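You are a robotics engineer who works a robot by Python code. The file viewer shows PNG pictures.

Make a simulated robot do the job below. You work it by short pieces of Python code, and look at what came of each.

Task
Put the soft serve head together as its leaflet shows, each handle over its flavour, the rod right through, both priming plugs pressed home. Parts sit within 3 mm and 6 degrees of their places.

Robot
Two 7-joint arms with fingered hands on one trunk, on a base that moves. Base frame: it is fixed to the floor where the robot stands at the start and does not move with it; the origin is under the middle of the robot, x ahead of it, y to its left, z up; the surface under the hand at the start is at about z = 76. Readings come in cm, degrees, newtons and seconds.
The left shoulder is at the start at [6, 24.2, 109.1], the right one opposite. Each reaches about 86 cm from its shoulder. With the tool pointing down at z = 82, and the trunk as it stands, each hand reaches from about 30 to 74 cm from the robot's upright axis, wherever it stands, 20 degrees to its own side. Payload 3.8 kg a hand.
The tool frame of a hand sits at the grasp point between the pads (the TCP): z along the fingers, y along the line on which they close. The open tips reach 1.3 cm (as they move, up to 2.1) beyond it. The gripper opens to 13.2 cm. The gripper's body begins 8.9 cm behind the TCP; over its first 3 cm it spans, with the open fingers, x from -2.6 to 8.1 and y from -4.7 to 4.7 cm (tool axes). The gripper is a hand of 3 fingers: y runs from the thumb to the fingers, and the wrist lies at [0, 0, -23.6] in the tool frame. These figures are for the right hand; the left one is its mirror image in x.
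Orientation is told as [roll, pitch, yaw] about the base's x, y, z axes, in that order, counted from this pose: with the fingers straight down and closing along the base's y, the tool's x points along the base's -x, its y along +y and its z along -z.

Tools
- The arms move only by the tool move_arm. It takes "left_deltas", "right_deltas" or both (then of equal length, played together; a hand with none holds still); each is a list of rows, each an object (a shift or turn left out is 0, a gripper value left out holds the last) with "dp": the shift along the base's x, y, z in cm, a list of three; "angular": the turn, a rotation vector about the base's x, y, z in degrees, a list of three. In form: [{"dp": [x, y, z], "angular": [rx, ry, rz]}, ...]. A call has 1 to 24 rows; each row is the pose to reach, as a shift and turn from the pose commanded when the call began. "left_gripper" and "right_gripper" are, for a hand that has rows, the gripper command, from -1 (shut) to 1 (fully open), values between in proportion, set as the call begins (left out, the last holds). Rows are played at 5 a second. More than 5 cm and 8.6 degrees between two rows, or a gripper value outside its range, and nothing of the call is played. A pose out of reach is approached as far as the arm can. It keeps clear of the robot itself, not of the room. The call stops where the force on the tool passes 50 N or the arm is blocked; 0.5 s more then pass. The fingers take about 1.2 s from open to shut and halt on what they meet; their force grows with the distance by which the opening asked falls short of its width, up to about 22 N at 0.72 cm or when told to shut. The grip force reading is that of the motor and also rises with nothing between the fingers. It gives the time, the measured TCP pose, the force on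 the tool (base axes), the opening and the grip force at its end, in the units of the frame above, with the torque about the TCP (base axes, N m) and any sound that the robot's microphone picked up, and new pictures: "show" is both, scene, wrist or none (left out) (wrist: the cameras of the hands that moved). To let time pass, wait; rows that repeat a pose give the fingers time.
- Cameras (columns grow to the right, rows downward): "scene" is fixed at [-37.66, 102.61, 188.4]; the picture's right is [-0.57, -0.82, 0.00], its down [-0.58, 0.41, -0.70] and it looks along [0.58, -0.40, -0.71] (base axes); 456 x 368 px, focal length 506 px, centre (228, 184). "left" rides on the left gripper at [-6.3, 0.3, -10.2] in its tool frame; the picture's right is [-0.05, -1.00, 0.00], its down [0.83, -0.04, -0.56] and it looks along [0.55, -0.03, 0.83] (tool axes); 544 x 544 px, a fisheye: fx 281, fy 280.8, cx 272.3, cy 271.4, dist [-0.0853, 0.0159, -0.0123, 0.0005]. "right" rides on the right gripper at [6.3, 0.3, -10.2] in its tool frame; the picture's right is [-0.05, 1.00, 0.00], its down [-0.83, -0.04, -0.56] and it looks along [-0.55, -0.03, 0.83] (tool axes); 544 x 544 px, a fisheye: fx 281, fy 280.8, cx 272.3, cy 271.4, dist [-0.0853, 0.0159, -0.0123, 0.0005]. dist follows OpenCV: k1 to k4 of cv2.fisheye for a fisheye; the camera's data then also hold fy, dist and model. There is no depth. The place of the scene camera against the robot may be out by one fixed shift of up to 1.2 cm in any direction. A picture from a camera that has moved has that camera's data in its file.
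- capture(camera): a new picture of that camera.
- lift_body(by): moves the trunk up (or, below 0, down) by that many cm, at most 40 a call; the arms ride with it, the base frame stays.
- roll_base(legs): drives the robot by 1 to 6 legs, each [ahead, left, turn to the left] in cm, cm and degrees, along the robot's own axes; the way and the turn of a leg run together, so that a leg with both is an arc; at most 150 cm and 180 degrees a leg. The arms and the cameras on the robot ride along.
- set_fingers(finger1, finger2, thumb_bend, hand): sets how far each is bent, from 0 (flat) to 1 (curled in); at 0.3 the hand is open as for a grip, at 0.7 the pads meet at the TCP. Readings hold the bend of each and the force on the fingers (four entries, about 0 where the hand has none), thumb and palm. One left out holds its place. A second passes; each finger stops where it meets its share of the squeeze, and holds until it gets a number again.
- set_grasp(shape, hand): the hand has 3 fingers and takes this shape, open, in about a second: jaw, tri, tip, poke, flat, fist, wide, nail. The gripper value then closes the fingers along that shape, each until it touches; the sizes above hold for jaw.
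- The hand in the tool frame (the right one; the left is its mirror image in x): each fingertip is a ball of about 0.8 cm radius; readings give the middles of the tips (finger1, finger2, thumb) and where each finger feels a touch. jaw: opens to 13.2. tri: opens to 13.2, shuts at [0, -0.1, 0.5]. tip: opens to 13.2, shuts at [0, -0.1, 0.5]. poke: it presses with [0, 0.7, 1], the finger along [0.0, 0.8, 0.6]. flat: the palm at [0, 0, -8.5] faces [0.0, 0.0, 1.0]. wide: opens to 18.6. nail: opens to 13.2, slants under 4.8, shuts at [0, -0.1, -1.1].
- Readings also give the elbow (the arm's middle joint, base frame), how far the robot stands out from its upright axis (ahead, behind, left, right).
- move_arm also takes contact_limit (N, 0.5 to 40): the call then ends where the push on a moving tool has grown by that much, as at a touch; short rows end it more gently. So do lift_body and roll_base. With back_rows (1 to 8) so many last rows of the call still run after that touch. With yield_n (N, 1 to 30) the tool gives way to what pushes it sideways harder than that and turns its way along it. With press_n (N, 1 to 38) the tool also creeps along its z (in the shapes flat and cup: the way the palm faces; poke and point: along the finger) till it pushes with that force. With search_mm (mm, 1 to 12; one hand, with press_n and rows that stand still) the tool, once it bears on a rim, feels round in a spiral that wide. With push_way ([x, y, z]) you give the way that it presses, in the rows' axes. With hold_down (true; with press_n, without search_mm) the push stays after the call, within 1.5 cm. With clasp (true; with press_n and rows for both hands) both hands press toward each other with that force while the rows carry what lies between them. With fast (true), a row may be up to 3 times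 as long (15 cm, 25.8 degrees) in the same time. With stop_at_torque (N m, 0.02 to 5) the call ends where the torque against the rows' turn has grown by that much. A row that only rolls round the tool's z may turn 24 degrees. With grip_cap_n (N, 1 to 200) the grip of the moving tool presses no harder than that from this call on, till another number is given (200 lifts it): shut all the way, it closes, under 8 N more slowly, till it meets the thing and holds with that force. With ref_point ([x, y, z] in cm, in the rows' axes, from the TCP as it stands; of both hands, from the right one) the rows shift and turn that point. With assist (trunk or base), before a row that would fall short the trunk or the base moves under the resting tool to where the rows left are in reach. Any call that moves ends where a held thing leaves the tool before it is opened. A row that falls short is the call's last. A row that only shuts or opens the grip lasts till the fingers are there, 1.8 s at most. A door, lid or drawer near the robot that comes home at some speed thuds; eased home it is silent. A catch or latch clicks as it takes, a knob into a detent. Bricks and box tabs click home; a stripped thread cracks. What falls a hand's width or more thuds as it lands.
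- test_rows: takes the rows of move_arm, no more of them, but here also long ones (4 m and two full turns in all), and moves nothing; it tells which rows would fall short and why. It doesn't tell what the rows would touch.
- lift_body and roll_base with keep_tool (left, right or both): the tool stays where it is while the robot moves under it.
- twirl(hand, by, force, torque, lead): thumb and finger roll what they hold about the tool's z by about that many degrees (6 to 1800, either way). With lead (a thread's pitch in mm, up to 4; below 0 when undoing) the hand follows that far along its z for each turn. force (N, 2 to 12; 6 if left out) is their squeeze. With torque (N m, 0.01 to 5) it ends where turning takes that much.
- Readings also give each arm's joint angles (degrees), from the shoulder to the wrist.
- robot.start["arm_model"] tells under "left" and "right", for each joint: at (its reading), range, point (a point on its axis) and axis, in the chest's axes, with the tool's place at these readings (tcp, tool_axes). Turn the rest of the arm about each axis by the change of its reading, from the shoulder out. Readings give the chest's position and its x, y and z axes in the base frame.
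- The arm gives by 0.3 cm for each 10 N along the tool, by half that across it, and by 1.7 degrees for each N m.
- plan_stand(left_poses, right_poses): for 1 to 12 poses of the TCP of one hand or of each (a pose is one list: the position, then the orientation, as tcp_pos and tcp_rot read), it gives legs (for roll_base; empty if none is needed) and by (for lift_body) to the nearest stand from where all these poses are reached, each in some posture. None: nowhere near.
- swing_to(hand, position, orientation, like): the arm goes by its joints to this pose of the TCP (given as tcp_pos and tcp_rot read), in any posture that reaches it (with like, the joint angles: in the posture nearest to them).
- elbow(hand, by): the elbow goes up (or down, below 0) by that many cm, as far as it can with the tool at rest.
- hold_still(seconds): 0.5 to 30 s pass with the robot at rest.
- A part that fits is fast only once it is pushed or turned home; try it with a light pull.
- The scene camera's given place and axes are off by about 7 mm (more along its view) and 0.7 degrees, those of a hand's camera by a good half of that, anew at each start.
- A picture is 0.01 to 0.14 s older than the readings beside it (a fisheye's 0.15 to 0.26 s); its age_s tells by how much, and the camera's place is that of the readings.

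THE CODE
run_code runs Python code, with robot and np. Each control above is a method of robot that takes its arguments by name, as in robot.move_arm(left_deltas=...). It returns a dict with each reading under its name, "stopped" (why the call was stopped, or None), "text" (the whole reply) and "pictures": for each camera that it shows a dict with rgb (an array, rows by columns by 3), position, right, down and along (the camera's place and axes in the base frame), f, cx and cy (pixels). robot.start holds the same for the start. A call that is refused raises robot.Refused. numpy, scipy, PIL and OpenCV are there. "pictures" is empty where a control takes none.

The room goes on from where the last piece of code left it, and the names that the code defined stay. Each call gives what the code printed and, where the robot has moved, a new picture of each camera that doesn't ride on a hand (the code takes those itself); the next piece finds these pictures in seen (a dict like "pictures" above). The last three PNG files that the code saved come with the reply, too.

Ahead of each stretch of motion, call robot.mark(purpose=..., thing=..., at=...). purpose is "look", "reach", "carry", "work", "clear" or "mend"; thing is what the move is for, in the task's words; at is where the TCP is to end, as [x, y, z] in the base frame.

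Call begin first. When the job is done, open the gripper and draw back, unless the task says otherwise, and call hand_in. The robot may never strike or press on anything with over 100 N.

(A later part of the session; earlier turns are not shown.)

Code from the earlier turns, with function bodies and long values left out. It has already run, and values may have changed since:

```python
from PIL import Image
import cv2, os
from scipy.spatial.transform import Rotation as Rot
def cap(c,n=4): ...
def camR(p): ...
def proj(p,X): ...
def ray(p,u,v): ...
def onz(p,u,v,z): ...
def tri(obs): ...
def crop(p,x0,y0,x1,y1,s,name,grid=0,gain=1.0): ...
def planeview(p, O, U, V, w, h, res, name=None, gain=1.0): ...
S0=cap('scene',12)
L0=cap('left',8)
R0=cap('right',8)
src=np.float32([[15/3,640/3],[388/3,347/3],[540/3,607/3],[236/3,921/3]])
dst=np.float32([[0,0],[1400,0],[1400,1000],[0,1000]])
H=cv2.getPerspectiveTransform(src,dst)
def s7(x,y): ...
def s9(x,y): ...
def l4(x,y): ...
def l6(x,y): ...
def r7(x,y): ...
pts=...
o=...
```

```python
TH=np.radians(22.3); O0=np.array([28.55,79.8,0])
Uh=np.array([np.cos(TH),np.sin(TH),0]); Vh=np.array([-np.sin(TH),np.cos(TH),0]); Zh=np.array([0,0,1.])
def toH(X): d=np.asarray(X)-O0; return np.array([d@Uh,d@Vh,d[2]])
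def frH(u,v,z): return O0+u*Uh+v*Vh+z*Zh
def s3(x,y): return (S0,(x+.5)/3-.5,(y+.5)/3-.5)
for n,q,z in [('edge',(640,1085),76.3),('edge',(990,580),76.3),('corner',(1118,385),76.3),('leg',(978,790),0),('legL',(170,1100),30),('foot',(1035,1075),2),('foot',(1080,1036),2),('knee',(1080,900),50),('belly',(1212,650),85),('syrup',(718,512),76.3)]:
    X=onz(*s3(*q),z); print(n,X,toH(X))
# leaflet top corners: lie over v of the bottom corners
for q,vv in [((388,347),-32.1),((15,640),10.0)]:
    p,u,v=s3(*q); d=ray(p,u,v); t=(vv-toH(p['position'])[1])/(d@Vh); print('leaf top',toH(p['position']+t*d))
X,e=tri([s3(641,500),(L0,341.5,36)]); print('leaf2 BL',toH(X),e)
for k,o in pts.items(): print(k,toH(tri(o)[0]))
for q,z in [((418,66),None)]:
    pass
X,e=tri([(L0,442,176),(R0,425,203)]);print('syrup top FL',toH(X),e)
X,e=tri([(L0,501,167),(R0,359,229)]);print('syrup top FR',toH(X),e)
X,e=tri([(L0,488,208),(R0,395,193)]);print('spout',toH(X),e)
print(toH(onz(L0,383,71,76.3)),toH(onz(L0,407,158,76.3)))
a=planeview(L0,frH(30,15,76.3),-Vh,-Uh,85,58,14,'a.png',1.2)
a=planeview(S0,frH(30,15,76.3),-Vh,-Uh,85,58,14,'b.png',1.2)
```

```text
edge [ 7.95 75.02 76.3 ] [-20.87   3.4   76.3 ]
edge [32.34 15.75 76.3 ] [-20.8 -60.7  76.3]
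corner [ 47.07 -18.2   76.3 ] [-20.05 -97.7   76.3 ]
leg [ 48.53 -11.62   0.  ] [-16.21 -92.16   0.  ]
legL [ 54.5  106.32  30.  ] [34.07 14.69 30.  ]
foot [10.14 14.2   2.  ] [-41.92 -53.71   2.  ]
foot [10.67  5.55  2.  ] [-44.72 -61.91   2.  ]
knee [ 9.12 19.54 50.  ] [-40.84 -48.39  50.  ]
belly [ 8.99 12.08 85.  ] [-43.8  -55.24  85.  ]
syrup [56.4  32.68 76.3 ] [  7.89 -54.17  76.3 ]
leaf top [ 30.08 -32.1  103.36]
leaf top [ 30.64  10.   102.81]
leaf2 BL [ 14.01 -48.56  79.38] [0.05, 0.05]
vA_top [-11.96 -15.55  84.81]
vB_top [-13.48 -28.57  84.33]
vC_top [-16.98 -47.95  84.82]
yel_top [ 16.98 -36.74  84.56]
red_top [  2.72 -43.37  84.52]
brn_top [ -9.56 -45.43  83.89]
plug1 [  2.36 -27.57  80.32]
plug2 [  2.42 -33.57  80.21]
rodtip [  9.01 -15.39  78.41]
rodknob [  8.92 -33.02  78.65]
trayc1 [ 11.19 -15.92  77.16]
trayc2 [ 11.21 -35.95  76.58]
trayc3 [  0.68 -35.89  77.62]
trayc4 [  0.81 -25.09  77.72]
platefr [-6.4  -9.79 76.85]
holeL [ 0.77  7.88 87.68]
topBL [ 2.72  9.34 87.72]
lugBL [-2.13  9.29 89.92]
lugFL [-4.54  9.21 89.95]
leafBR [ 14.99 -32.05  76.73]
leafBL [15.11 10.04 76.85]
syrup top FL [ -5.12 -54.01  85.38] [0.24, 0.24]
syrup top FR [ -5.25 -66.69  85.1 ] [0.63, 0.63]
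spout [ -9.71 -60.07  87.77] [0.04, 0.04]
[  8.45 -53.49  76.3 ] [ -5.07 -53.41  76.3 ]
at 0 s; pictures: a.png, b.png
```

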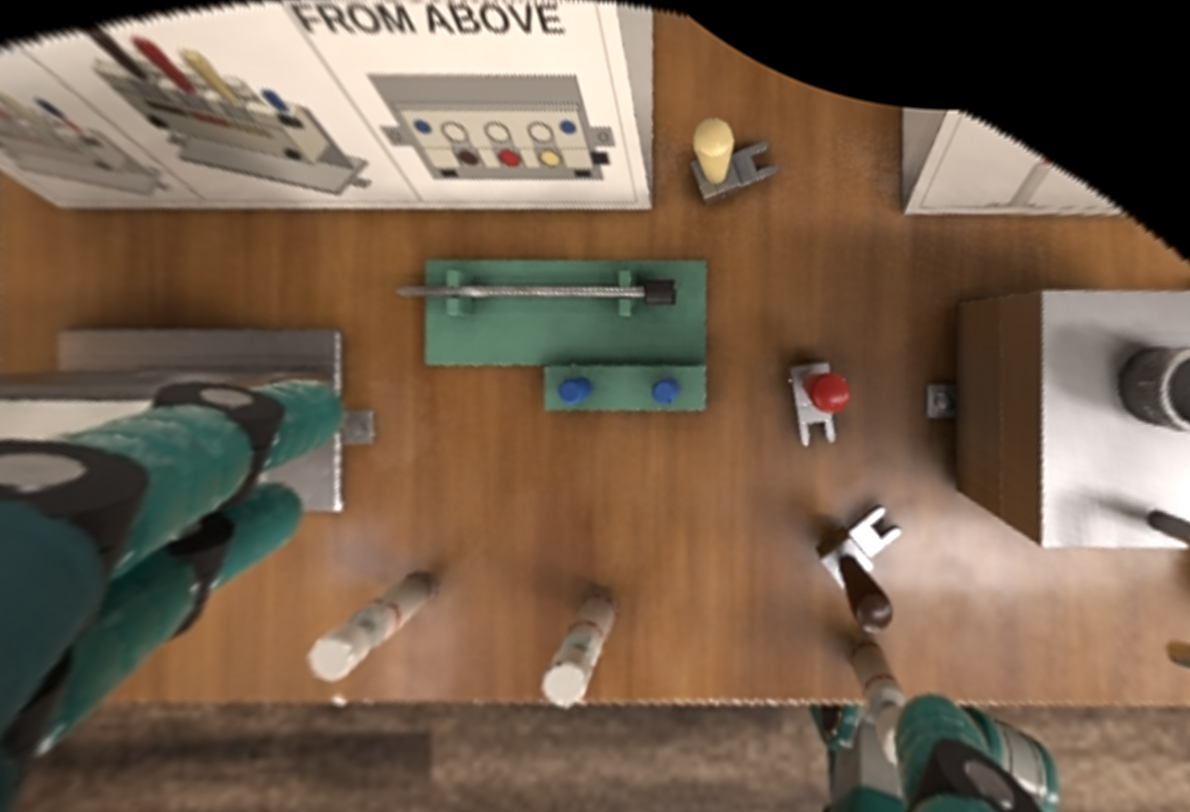

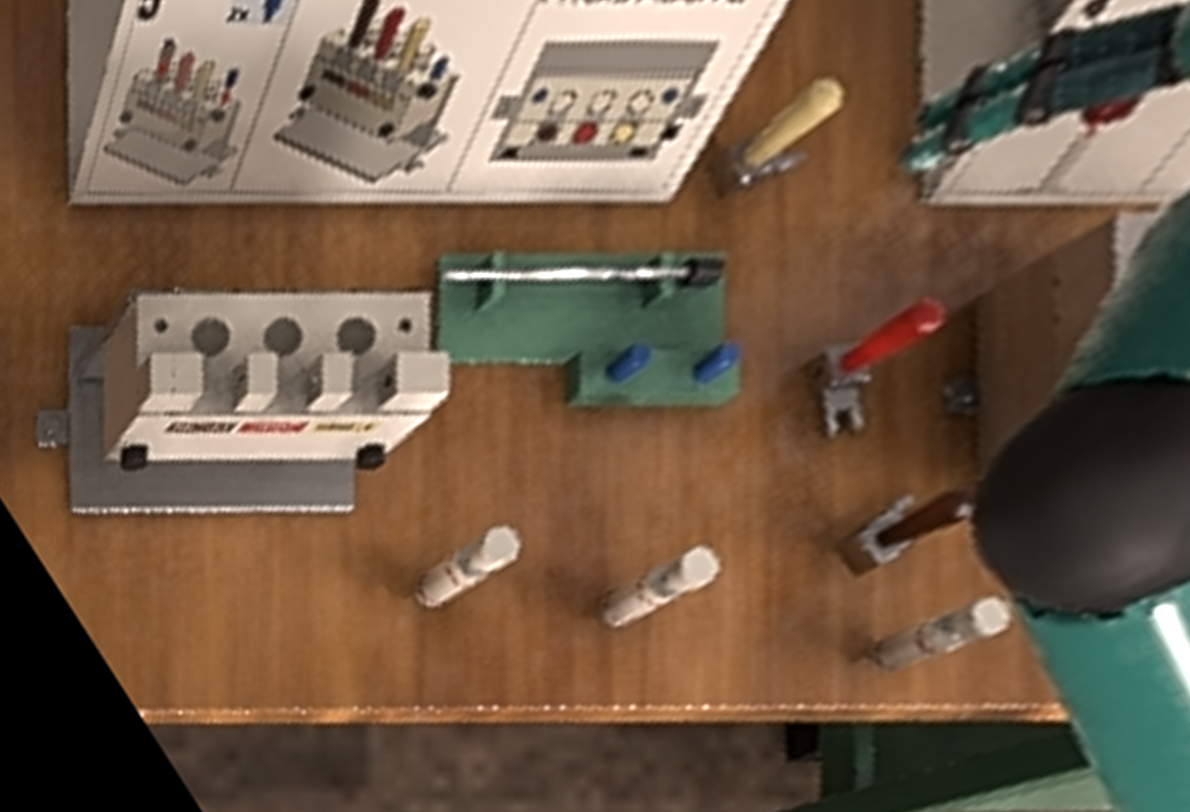

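```python
from scipy.optimize import least_squares
AM=robot.start['arm_model']
RD=np.diag([-1.,1,-1])
def Rtool(rpy): return Rot.from_euler('xyz',rpy,degrees=True).as_matrix()@RD
def fk(side,q):
    m=AM[side]; R=np.eye(3); t=np.zeros(3); pts=[]
    for i in range(7):
        a=np.array(m['axis'][i]); a=a/np.linalg.norm(a); p=np.array(m['point'][i])
        pts.append(R@p+t)
        Ri=Rot.from_rotvec(a*np.radians(q[i]-m['at'][i])).as_matrix()
        t=t+R@(p-Ri@p); R=R@Ri
    return R@np.array(m['tcp'])+t, R@np.array(m['tool_axes']).T, pts
CP0=np.array(robot.start['chest position']); CA0=np.array(robot.start['chest axes']).T
p,R,_=fk('left',AM['left']['at']); print(CA0@p+CP0,(CA0@R))
def ik(side,pos,Rw,base,q0,CP=CP0,CA=CA0):
    Rb=Rot.from_euler('z',base[2],degrees=True).as_matrix(); tb=np.array([base[0],base[1],0])
    Rc=Rb@CA; tc=Rb@CP+tb
    pc=Rc.T@(pos-tc); Rt=Rc.T@Rw
    rg=np.array(AM[side]['range']); mid=rg.mean(1); hw=(rg[:,1]-rg[:,0])/2
    def f(q):
        p,R,_=fk(side,q)
        return np.r_[(p-pc),Rot.from_matrix(R@Rt.T).as_rotvec()*30,0.08*((q-mid)/hw)**3]
    s=least_squares(f,np.clip(q0,rg[:,0]+1,rg[:,1]-1),bounds=(rg[:,0],rg[:,1]),max_nfev=60)
    e=np.linalg.norm(s.fun[:6]); marg=np.min(np.minimum(s.x-rg[:,0],rg[:,1]-s.x))
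    el=Rc@fk(side,s.x)[2][3]+tc
    return s.x,e,marg,el
need={'vA':(-12,-15.5,84,-90),'vB':(-13.5,-28.5,84,-90),'vC':(-17,-48,84,-90),'vCup':(-17,-48,95,-90),'boreL':(0,4.6,99,-90),'boreLd':(0,4.6,90,-90),
'yel':(17,-36.7,83,-90),'yelup':(17,-36.7,95,-90),'red':(2.7,-43.4,83,-180),'brn':(-9.6,-45.4,83,-65),'hL':(-8,4.6,97,0),'hL2':(-3.4,4.6,95,0),'hR':(-8,-4.6,97,0),'rod':(9,-28,79,-90),'rod2':(-3.4,-22,89,-90),'plug':(2.4,-33.5,80,-90),'plugL':(0.8,7.9,92,-90)}
for (bu,bv,bh) in [(-46,-38,0),(-48,-42,0),(-47,-42,-8)]:
    b=frH(bu,bv,0); base=(b[0],b[1],22.3+bh); print('stand',bu,bv,bh,b)
    for k,(u,v,z,ps) in need.items():
        q,e,m,el=ik('left',frH(u,v,z),Rtool([0,0,22.3+ps]),base,np.array(AM['left']['at'])+np.array([0,-30,0,0,0,0,-ps*0.8]))
        print('  ',k,q.round(0),'err %.2f marg %.0f'%(e,m),toH(el).round(0))
poses=[list(frH(u,v,z))+[0,0,22.3+ps] for k,(u,v,z,ps) in need.items() if k in ('vA','vC','boreL','yel','yelup','red','brn','hL','hL2','rod','plugL')]
r=robot.plan_stand(left_poses=[[float(x) for x in p] for p in poses]); print(r['text'])
```

```text
[ 41.78  47.58 102.67] [[-1. -0.  0.]
 [-0.  1. -0.]
 [-0. -0. -1.]]
stand -46 -38 0 [ 0.41 27.19  0.  ]
   vA [  76.   81.  -54.  141.  -95.   88. -102.] err 0.00 marg 3 [-21.  13. 109.]
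   vB [107.  57. -83. 137. -94.  80. -76.] err 0.01 marg 7 [ -9.   1. 113.]
   vC [124.  20. -89. 112. -86.  73. -63.] err 0.00 marg 32 [ -7. -21. 116.]
   vCup [134.  25. -79. 111. -72.  80. -67.] err 0.00 marg 33 [ -8. -20. 123.]
   boreL [  80.   97.  -40.  100.  -78.  101. -152.] err 0.00 marg 14 [-27.  16. 116.]
   boreLd [  68.   96.  -41.  104.  -83.   89. -152.] err 0.00 marg 20 [-28.  16. 114.]
   yel [ 114.   24.  -88.   46.  -80.   81. -135.] err 0.00 marg 34 [ -6. -18. 111.]
   yelup [ 125.   26.  -89.   44.  -72.   90. -136.] err 0.00 marg 25 [ -6. -18. 118.]
   red [115.  29. -86.  84. -86.  79. 169.] err 0.00 marg 3 [ -6. -15. 112.]
   brn [120.  27. -91. 106. -86.  73. -52.] err 0.00 marg 38 [ -6. -17. 115.]
   hL [-12. 105.  46. 112. -73.  94. -60.] err 0.00 marg 21 [-35.  17. 118.]
   hL2 [ 85. 106. -57. 110. -74.  88. -62.] err 0.00 marg 27 [-31.  16. 119.]
   hR [ 84. 103. -45. 126. -71.  92. -41.] err 0.00 marg 18 [-30.  16. 118.]
   rod [ 108.   47.  -90.   85.  -87.   73. -119.] err 0.00 marg 42 [ -7.  -4. 111.]
   rod2 [ 101.   68.  -68.  122.  -86.   89. -103.] err 0.00 marg 22 [-13.   6. 113.]
   plug [ 111.   44.  -91.   98.  -89.   73. -103.] err 0.00 marg 42 [ -7.  -6. 112.]
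   plugL [  66.   96.  -37.   97.  -82.   92. -158.] err 0.00 marg 14 [-28.  16. 114.]
stand -48 -42 0 [ 0.08 22.73  0.  ]
   vA [  73.   88.  -52.  136.  -93.   84. -112.] err 0.00 marg 8 [-26.  11. 111.]
   vB [ 97.  64. -73. 136. -95.  86. -86.] err 0.00 marg 8 [-14.   1. 110.]
   vC [122.  28. -90. 117. -88.  73. -66.] err 0.00 marg 27 [ -8. -21. 116.]
   vCup [132.  33. -80. 116. -72.  80. -70.] err 0.00 marg 28 [-10. -19. 123.]
   boreL [  86.   97.  -48.   90.  -79.  101. -161.] err 0.01 marg 11 [-29.  11. 117.]
   boreLd [  83.   98.  -60.   95.  -80.   85. -161.] err 0.00 marg 11 [-29.  12. 116.]
   yel [ 113.   26.  -87.   42.  -80.   81. -141.] err 0.00 marg 31 [ -8. -20. 111.]
   yelup [ 124.   28.  -89.   40.  -73.   91. -142.] err 0.00 marg 24 [ -8. -21. 117.]
   red [109.  34. -80.  85. -90.  83. 165.] err 0.00 marg 7 [ -8. -16. 110.]
   brn [119.  34. -91. 109. -87.  73. -56.] err 0.00 marg 35 [ -8. -17. 115.]
   hL [ -4. 106.  37. 104. -74.  94. -68.] err 0.00 marg 21 [-37.  13. 118.]
   hL2 [ 58. 101. -26.  99. -79.  95. -69.] err 0.00 marg 20 [-32.  13. 116.]
   hR [ 91. 106. -56. 119. -72.  91. -51.] err 0.00 marg 24 [-33.  12. 119.]
   rod [ 106.   50.  -89.   82.  -86.   74. -125.] err 0.00 marg 41 [-10.  -6. 111.]
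   rod2 [  93.   71.  -60.  118.  -88.   93. -112.] err 0.00 marg 22 [-17.   5. 111.]
   plug [ 107.   49.  -88.   97.  -90.   75. -109.] err 0.00 marg 40 [-10.  -7. 111.]
   plugL [  83.   97.  -58.   87.  -80.   89. -167.] err 0.00 marg 5 [-29.  12. 116.]
stand -47 -42 -8 [ 1.   23.11  0.  ]
   vA [  38.   99.  -20.  143.  -91.   79. -111.] err 0.00 marg 1 [-25.  11. 113.]
   vB [  61.   56.  -32.  144. -101.  115.  -84.] err 0.01 marg 0 [-14.  -1.  96.]
   vC [120.  35. -90. 125. -90.  73. -57.] err 0.00 marg 19 [ -4. -22. 116.]
   vCup [131.  40. -80. 124. -72.  80. -62.] err 0.00 marg 20 [ -6. -21. 123.]
   boreL [  -8.  104.   42.   93.  -76.   99. -161.] err 0.00 marg 11 [-29.  11. 117.]
   boreLd [  -8.  102.   28.   98.  -79.   85. -161.] err 0.00 marg 11 [-29.  12. 116.]
   yel [ 104.   44.  -76.   64.  -90.   85. -129.] err 0.00 marg 30 [ -4. -15. 109.]
   yelup [ 119.   47.  -82.   63.  -78.   92. -130.] err 0.00 marg 23 [ -4. -16. 117.]
   red [ 122.   46. -102.   97.  -78.   66.  171.] err 0.00 marg 1 [ -4. -17. 118.]
   brn [116.  43. -91. 118. -90.  74. -47.] err 0.00 marg 26 [ -4. -17. 115.]
   hL [-33.  91.  69. 110. -79. 101. -67.] err 0.00 marg 14 [-36.  13. 114.]
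   hL2 [-24.  97.  55. 102. -79.  95. -69.] err 0.00 marg 20 [-32.  13. 115.]
   hR [-25.  98.  63. 121. -74.  98. -49.] err 0.00 marg 17 [-32.  12. 116.]
   rod [ 102.   64.  -87.   95.  -89.   73. -119.] err 0.00 marg 42 [ -7.  -4. 111.]
   rod2 [  83.   84.  -52.  127.  -86.   91. -108.] err 0.00 marg 17 [-15.   5. 112.]
   plug [  98.   61.  -78.  108.  -95.   79. -102.] err 0.00 marg 36 [ -7.  -6. 109.]
   plugL [  -6.  102.   29.   90.  -79.   89. -167.] err 0.00 marg 5 [-29.  12. 116.]
legs: [[-7.5, 22.5, 0.0], [0.0, 0.0, -30.0]]
by: 0.0
at 0 s; pictures: scene
```

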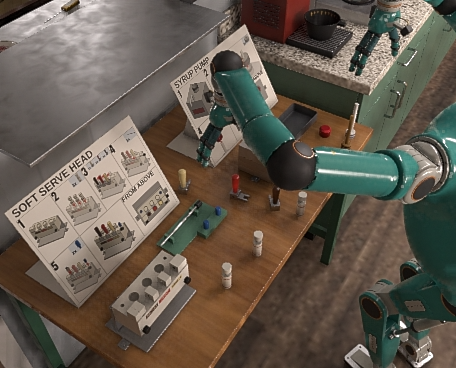

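```python
import time
def rodr(a,t):
    K=np.array([[0,-a[2],a[1]],[a[2],0,-a[0]],[-a[1],a[0],0]]); return np.eye(3)+np.sin(t)*K+(1-np.cos(t))*K@K
_ax={s:[np.array(a)/np.linalg.norm(a) for a in AM[s]['axis']] for s in AM}
def fk(side,q):
    m=AM[side]; R=np.eye(3); t=np.zeros(3); pts=[]
    for i in range(7):
        p=np.array(m['point'][i]); pts.append(R@p+t)
        Ri=rodr(_ax[side][i],np.radians(q[i]-m['at'][i]))
        t=t+R@(p-Ri@p); R=R@Ri
    return R@np.array(m['tcp'])+t, R@np.array(m['tool_axes']).T, pts
needL={'vA':(-12,-15.5,84,-60),'vB':(-13.5,-28.5,84,-90),'vC':(-17,-48,84,-90),'boreL':(0,4.6,99,-90),'yelup':(17,-36.7,90,-72),'red':(2.7,-43.4,83,-150),'hL':(-8,4.6,97,0),'rod2':(-3.4,-12,89,-90),'plugL':(0.8,7.9,92,-70)}
needR={'vA':(-12,-15.5,84,-90),'vB':(-13.5,-28.5,84,-90),'vC':(-17,-48,84,-90),'boreL':(0,4.6,99,-90),'yelup':(17,-36.7,90,-72),'red':(2.7,-43.4,83,-174),'hL':(-8,4.6,100,0),'rod':(9,-28,79,90),'rod2':(-3.4,-12,89,90),'plugL':(0.8,7.9,92,-70)}
t0=time.time()
for side,nd,st in [('left',needL,[(-50,-33,0),(-50,-38,0),(-52,-38,-10),(-52,-33,-15),(-53,-36,-20),(-52,-40,-22),(-50,-30,-10)]),('right',needR,[(-50,-12,0),(-52,-10,10),(-52,-6,0),(-54,-10,20)])]:
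  for (bu,bv,bh) in st:
    b=frH(bu,bv,0); base=(b[0],b[1],22.3+bh); out=[]
    for k,(u,v,z,ps) in nd.items():
        q0=np.array([90,70,-60,100,-85,85,-60+ps*0.8]) if side=='left' else np.array([90,50,-60,100,100,-90,-ps*0.8])
        q,e,m,el=ik(side,frH(u,v,z),Rtool([0,0,22.3+ps]),base,q0)
        out.append('%s:%s%.0f(j4 %.0f j7 %.0f)'%(k,'X' if e>0.1 else '',m,q[3],q[6]))
    print(side,bu,bv,bh,' '.join(out))
print(time.time()-t0)
```

```text
left -50 -33 0 vA:12(j4 132 j7 -68) vB:20(j4 124 j7 -80) vC:37(j4 96 j7 -73) boreL:21(j4 96 j7 -149) yelup:X9(j4 11 j7 -132) red:1(j4 62 j7 -171) hL:24(j4 116 j7 -52) rod2:30(j4 114 j7 -117) plugL:30(j4 95 j7 -134)
left -50 -38 0 vA:11(j4 133 j7 -76) vB:15(j4 129 j7 -84) vC:38(j4 106 j7 -71) boreL:15(j4 91 j7 -157) yelup:X9(j4 11 j7 -136) red:3(j4 73 j7 -169) hL:24(j4 110 j7 -62) rod2:30(j4 114 j7 -124) plugL:29(j4 89 j7 -142)
left -52 -38 -10 vA:7(j4 137 j7 -77) vB:9(j4 135 j7 -82) vC:31(j4 113 j7 -66) boreL:14(j4 94 j7 -158) yelup:28(j4 37 j7 -124) red:7(j4 82 j7 -165) hL:22(j4 112 j7 -69) rod2:26(j4 118 j7 -125) plugL:28(j4 91 j7 -144)
left -52 -33 -15 vA:4(j4 140 j7 -67) vB:10(j4 134 j7 -74) vC:37(j4 107 j7 -64) boreL:20(j4 101 j7 -152) yelup:28(j4 40 j7 -118) red:11(j4 79 j7 -161) hL:17(j4 120 j7 -61) rod2:21(j4 123 j7 -116) plugL:32(j4 100 j7 -138)
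left -53 -36 -20 vA:4(j4 140 j7 -74) vB:4(j4 140 j7 -78) vC:27(j4 117 j7 -61) boreL:12(j4 99 j7 -160) yelup:30(j4 53 j7 -115) red:12(j4 89 j7 -160) hL:9(j4 117 j7 -69) rod2:23(j4 121 j7 -123) plugL:24(j4 97 j7 -147)
left -52 -40 -22 vA:1(j4 143 j7 -84) vB:X0(j4 144 j7 -86) vC:17(j4 127 j7 -57) boreL:4(j4 97 j7 -168) yelup:31(j4 67 j7 -112) red:14(j4 99 j7 -158) hL:3(j4 113 j7 -78) rod2:19(j4 125 j7 -133) plugL:17(j4 93 j7 -155)
left -50 -30 -10 vA:5(j4 139 j7 -59) vB:15(j4 129 j7 -71) vC:41(j4 98 j7 -67) boreL:21(j4 106 j7 -143) yelup:20(j4 22 j7 -123) red:10(j4 71 j7 -162) hL:21(j4 123 j7 -53) rod2:21(j4 123 j7 -110) plugL:32(j4 105 j7 -129)
right -50 -12 0 vA:24(j4 120 j7 98) vB:9(j4 135 j7 86) vC:12(j4 132 j7 48) boreL:21(j4 48 j7 68) yelup:25(j4 48 j7 6) red:37(j4 97 j7 125) hL:22(j4 72 j7 -4) rod:38(j4 77 j7 -131) rod2:34(j4 98 j7 -98) plugL:21(j4 34 j7 43)
right -52 -10 10 vA:16(j4 128 j7 99) vB:4(j4 140 j7 83) vC:12(j4 132 j7 41) boreL:22(j4 66 j7 76) yelup:28(j4 57 j7 6) red:35(j4 99 j7 122) hL:25(j4 85 j7 1) rod:39(j4 85 j7 -131) rod2:34(j4 107 j7 -96) plugL:27(j4 59 j7 54)
right -52 -6 0 vA:21(j4 123 j7 89) vB:12(j4 132 j7 73) vC:21(j4 123 j7 34) boreL:23(j4 60 j7 68) yelup:24(j4 29 j7 -10) red:34(j4 87 j7 113) hL:24(j4 81 j7 -6) rod:32(j4 72 j7 -140) rod2:34(j4 101 j7 -105) plugL:26(j4 52 j7 46)
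right -54 -10 20 vA:11(j4 133 j7 99) vB:3(j4 141 j7 80) vC:6(j4 137 j7 31) boreL:22(j4 76 j7 80) yelup:26(j4 63 j7 7) red:38(j4 100 j7 119) hL:24(j4 93 j7 5) rod:40(j4 90 j7 -130) rod2:31(j4 113 j7 -95) plugL:27(j4 70 j7 59)
27.801090240478516
at 0 s; pictures: none, as the robot has not moved
```

```python
a=crop(L0,370,230,480,370,6,None); b=crop(R0,70,240,180,380,6,None)
c=crop(L0,190,90,300,180,6,None); d=crop(R0,230,170,340,260,6,None)
Image.fromarray(np.vstack([np.hstack([a,b]),np.hstack([c,d])])).save('a.png')
for c in ['left','right']:
    x=cap(c,1)['rgb']; y=cap(c,1)['rgb']; print(c,np.std((x-y)[150:250,200:350])/1.41)
```

```text
left 1.985265
right 1.5093447
at 0 s; pictures: a.png
```

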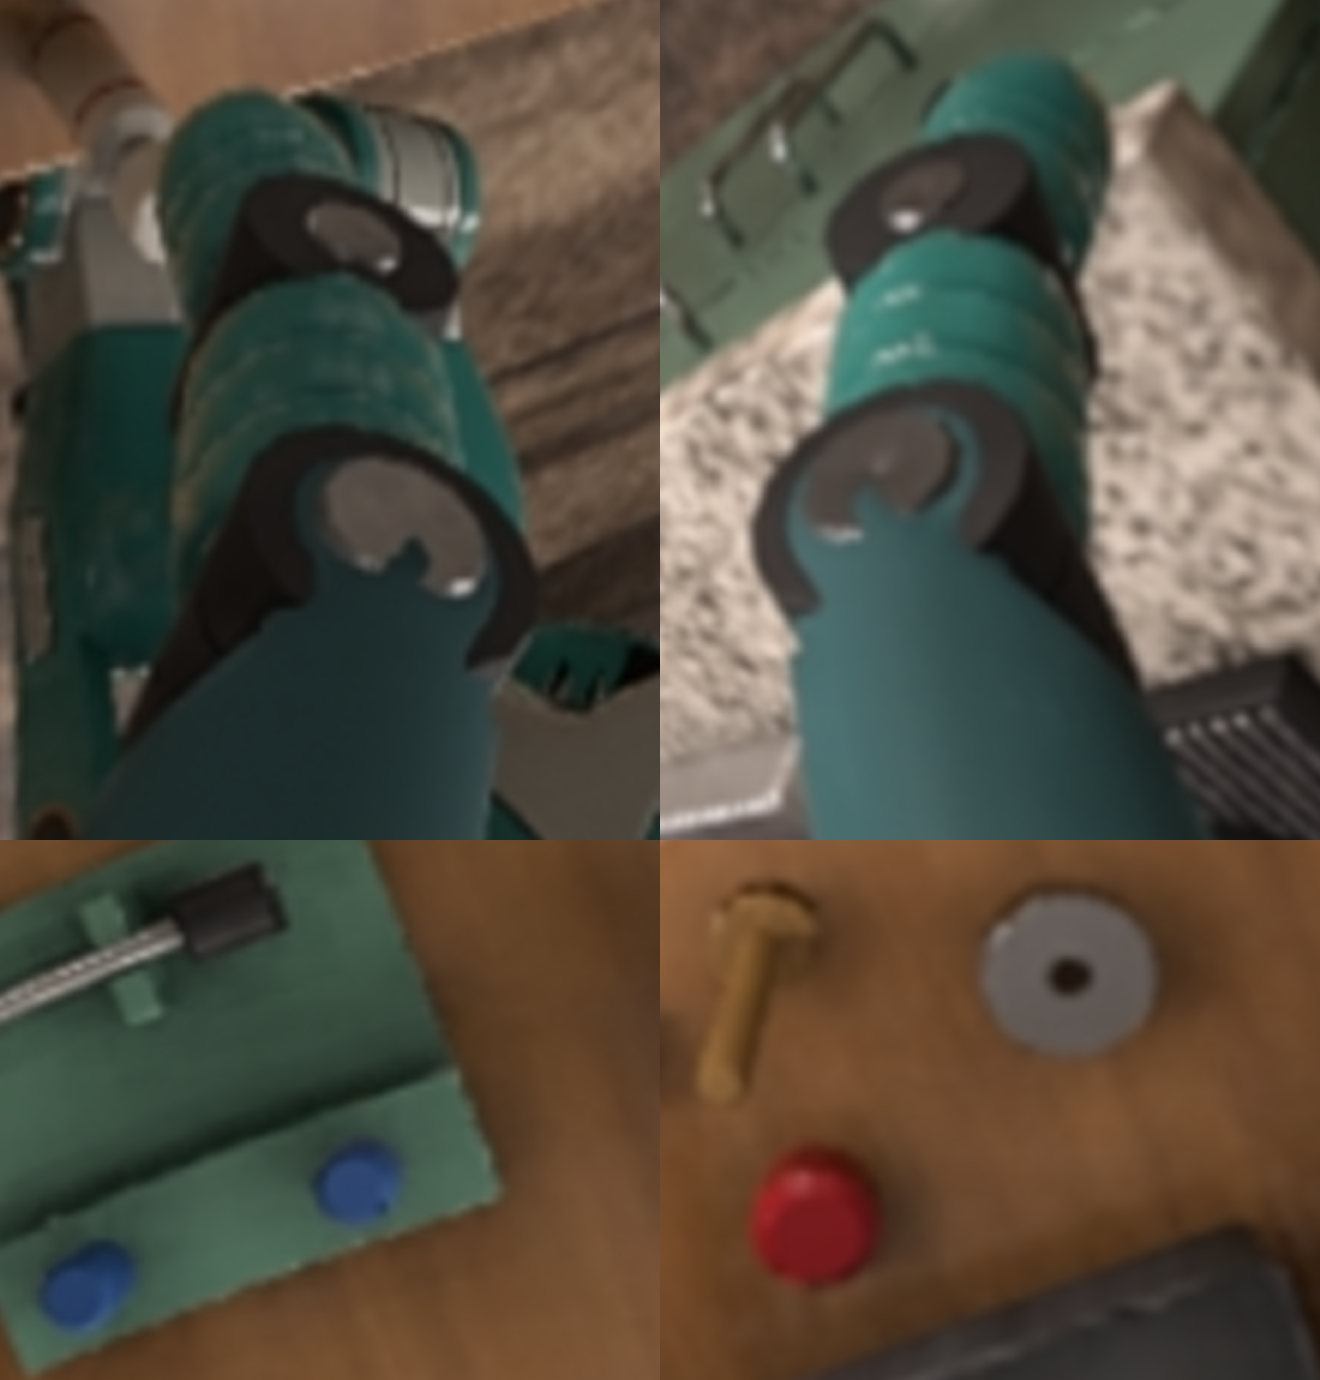

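```python
crop(L0,0,170,140,480,4,'a.png',10,2.0)
for q in [(7,233),(27,272),(17,252)]:
    print(q,toH(onz(L0,*q,0)))
for q in [(20,200),(42,252)]:
    print('table left edge',toH(onz(L0,*q,76.3)))
for q in [(2,330),(30,290),(40,400),(50,440),(20,380),(25,400)]:
    d=ray(L0,*q); print(q,[toH(L0['position']+d*(vv-toH(L0['position'])[1])/(d@Vh)) for vv in (30,45,60)])
crop(S0,0,230,160,368,6,'b.png',10,1.5)
```

```text
(7, 233) [ 33.62 164.99   0.  ]
(27, 272) [ -4.33 163.5   -0.  ]
(17, 252) [ 14.38 162.44   0.  ]
table left edge [17.39 15.1  76.3 ]
table left edge [ 3.83 15.81 76.3 ]
(2, 330) [array([-1.32, 30.  , 93.23]), array([-2.94, 45.  , 88.85]), array([-4.55, 60.  , 84.48])]
(30, 290) [array([-1.58, 30.  , 77.49]), array([-3.25, 45.  , 69.59]), array([-4.93, 60.  , 61.69])]
(40, 400) [array([-19.35,  30.  ,  98.7 ]), array([-25.01,  45.  ,  95.56]), array([-30.67,  60.  ,  92.41])]
(50, 440) [array([-25.59,  30.  , 107.32]), array([-32.65,  45.  , 106.1 ]), array([-39.7 ,  60.  , 104.89])]
(20, 380) [array([-11.96,  30.  ,  98.88]), array([-15.96,  45.  ,  95.77]), array([-19.96,  60.  ,  92.66])]
(25, 400) [array([-15.27,  30.  , 102.43]), array([-20.01,  45.  , 100.11]), array([-24.75,  60.  ,  97.8 ])]
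at 0 s; pictures: a.png, b.png
```

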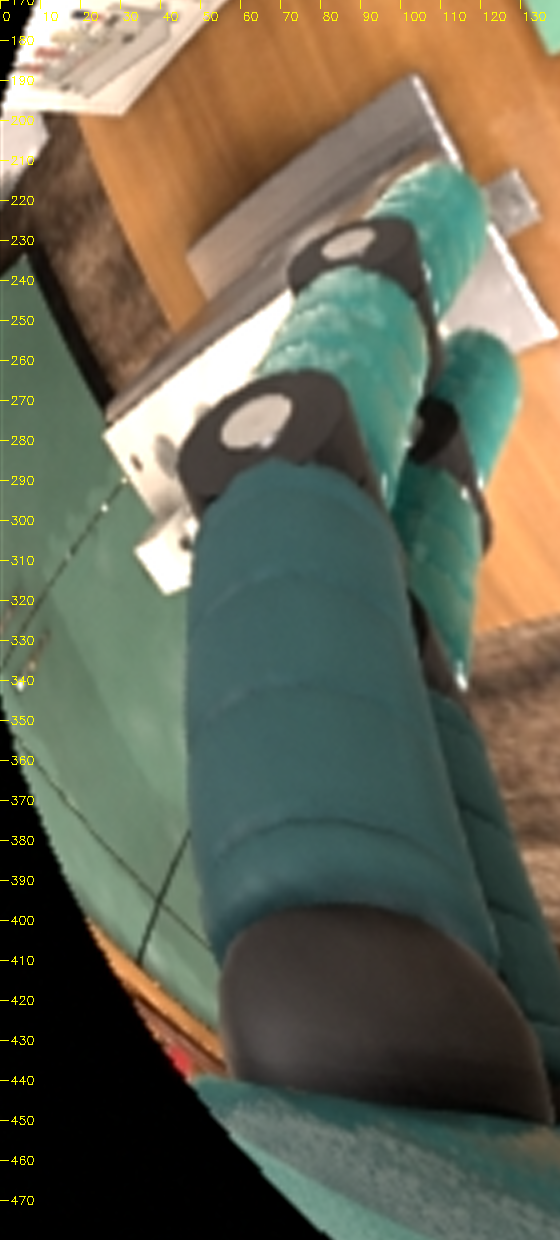

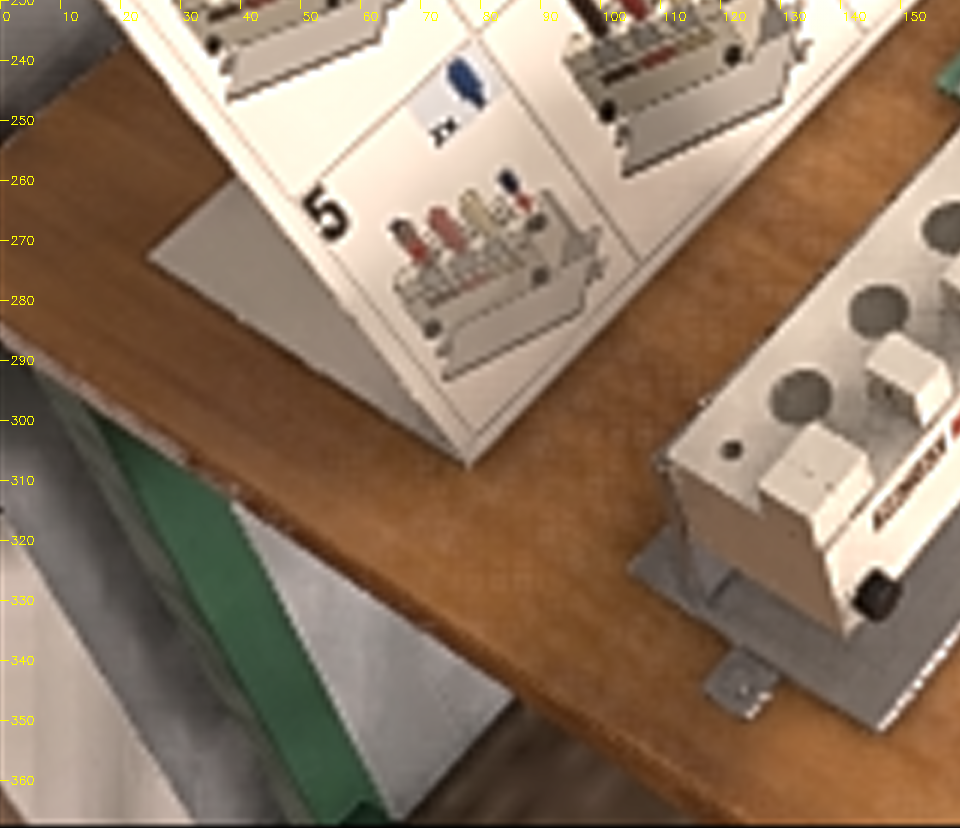

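```python
b=frH(-52,-7,0); th=TH
leg=Rot.from_euler('z',-th/2).as_matrix()@b/(np.sin(th/2)/(th/2)); print(b,leg)
end=Rot.from_euler('z',th).as_matrix()@np.array(robot.start['right_tcp_pos'])+b
robot.mark(purpose='reach',thing='soft serve head',at=[float(x) for x in end])
r=robot.roll_base(legs=[[float(leg[0]),float(leg[1]),22.3]]); print(r['text'])
ST=r
R1=cap('right',6); S1=cap('scene',8); L1=cap('left',4)
crop(R1,0,0,544,544,2,'a.png',50,1.2)
crop(L1,0,0,544,544,1.5,'b.png',50,1.2)
```

```text
[-16.9   53.59   0.  ] [-6.26 56.2   0.  ]
t: 5.5
left_tcp_pos: [3.86, 113.36, 102.58]
left_tcp_rot: [0.0, 0.1, 22.1]
left_wrist_force: [0.1, 0.7, -0.5]
left_torque: [-0.02, 0.0, 0.02]
left_grip_width: 13.17
left_gripper_force: 0.1
left_shape: jaw
left_bend: [0.3, 0.3, 0.3]
left_finger forces: [0.1, 0.1, 0.0, 0.0, 0.1, 0.0]
left_fingertips: [[-1.22, 7.37, 0.46], [1.27, 7.4, 0.53], [-0.06, -7.44, 0.42]]
left_joint angles: [22.7, 114.5, 10.9, 95.7, -66.1, 95.6, -73.9]
left_elbow: [-25.4, 107.52, 122.14]
right_tcp_pos: [16.35, 70.2, 114.5]
right_tcp_rot: [0.0, -0.1, 22.2]
right_wrist_force: [-0.9, -0.2, -0.9]
right_torque: [-0.01, 0.0, 0.03]
right_grip_width: 13.17
right_gripper_force: 0.0
right_shape: jaw
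right_bend: [0.3, 0.3, 0.3]
right_finger forces: [0.0, 0.1, 0.1, 0.0, 0.0, 0.0]
right_fingertips: [[1.22, 7.5, 0.52], [-1.25, 7.37, 0.47], [-0.02, -7.52, 0.29]]
right_joint angles: [132.2, 34.5, -51.3, 92.2, 114.2, -115.2, 7.1]
right_elbow: [26.71, 45.92, 124.35]
trunk travel left (down, up): [-40.0, 8.2]
robot x, y, heading: [-16.94, 53.3, 22.2]
stands out: [50.5, 28.0, 60.2, 31.0]
chest position: [-13.73, 54.9, 110.03]
chest axes: [[0.8467, 0.3463, -0.4039], [-0.3783, 0.9257, 0.0006], [0.3741, 0.1523, 0.9148]]
at 5 s; pictures: scene, a.png, b.png
```

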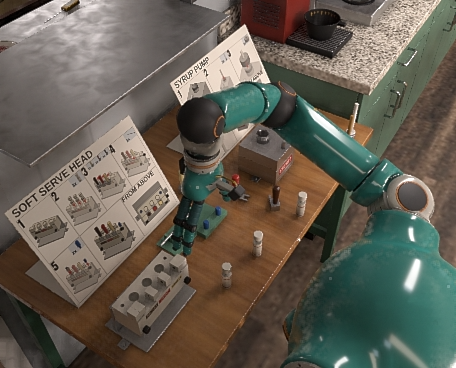

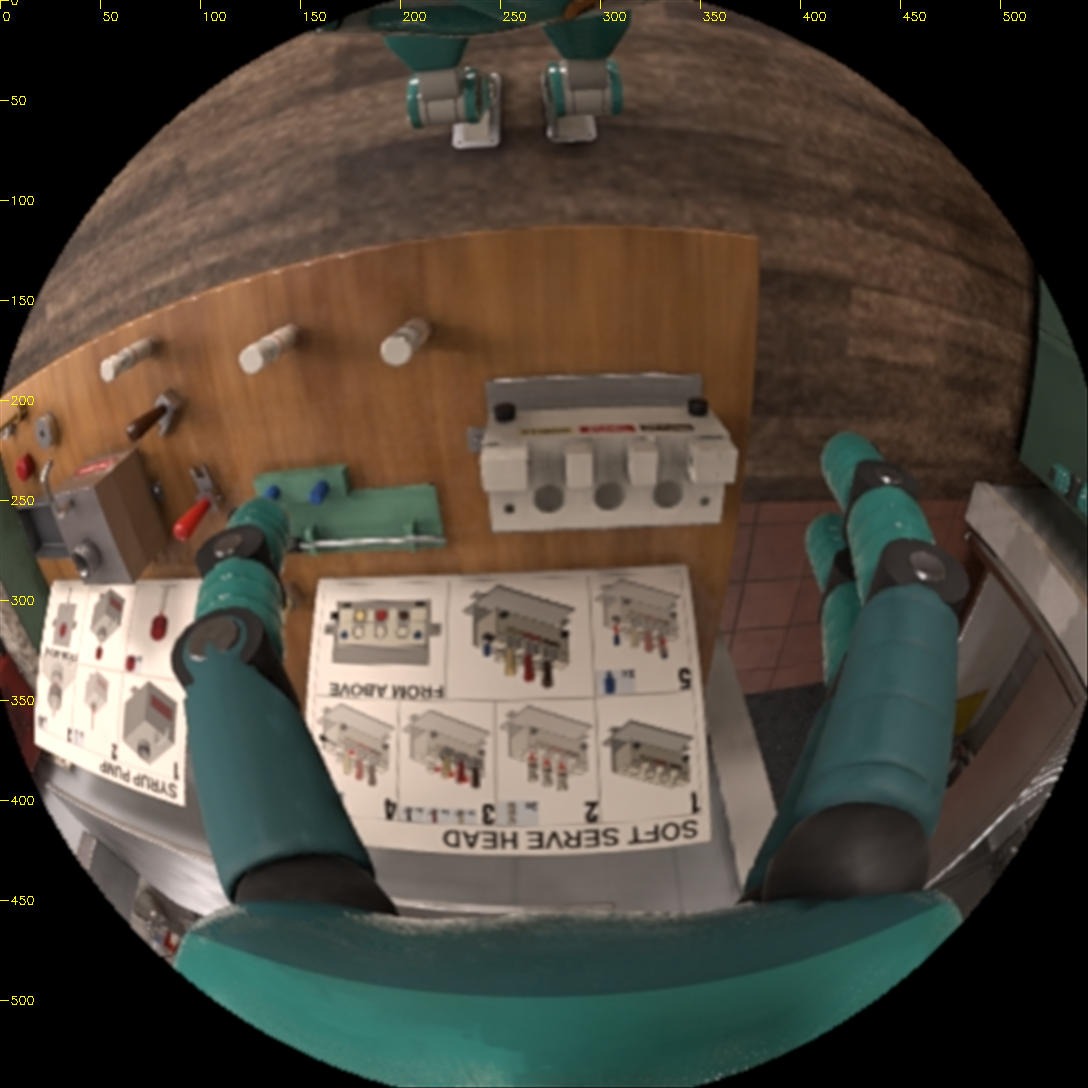

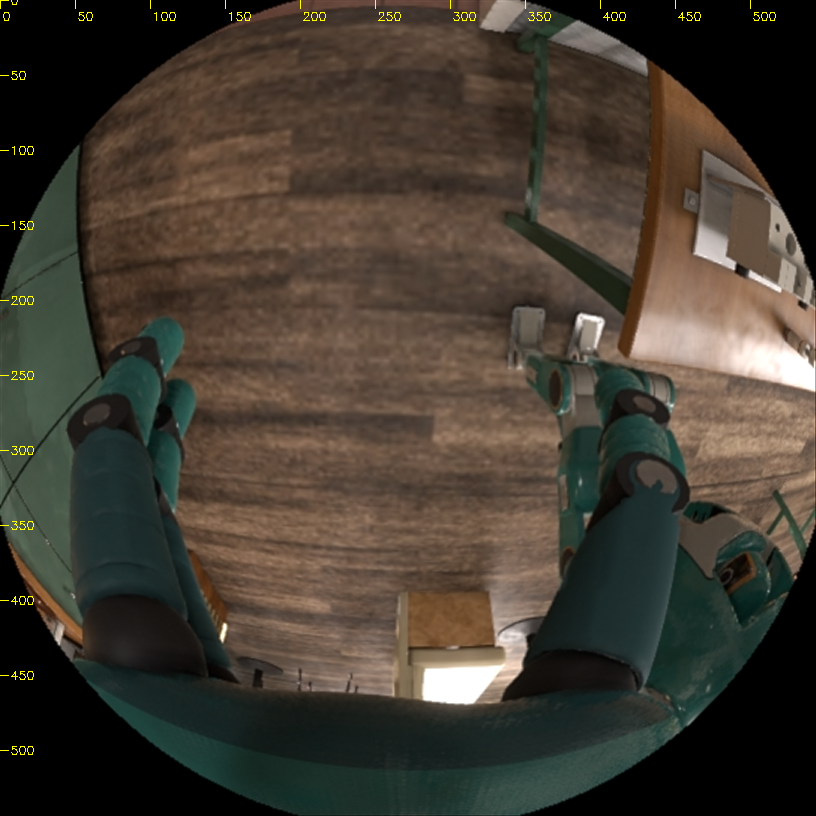

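```python
crop(R1,225,180,380,275,8,'a.png',10,1.2)
ld=(frH(30.3,10,103)-frH(15.05,10,76.7)); ld/=np.linalg.norm(ld)
planeview(R1,frH(30.3,10.5,103),-Vh,-ld,43,31,32,'b.png',1.15)
a=crop(R1,110,150,225,195,10,None,10,1.2); b=crop(S1,200,220,280,300,8,None,10,1.2); c=crop(L1,435,95,544,255,4,None,10,1.2)
W=np.zeros((450+640,1150,3),np.uint8); W[:450]=a; W[450:,:640]=b; W[450:,660:660+c.shape[1]]=c
Image.fromarray(W).save('c.png')
```

```text
at 5 s; pictures: a.png, b.png, c.png
```

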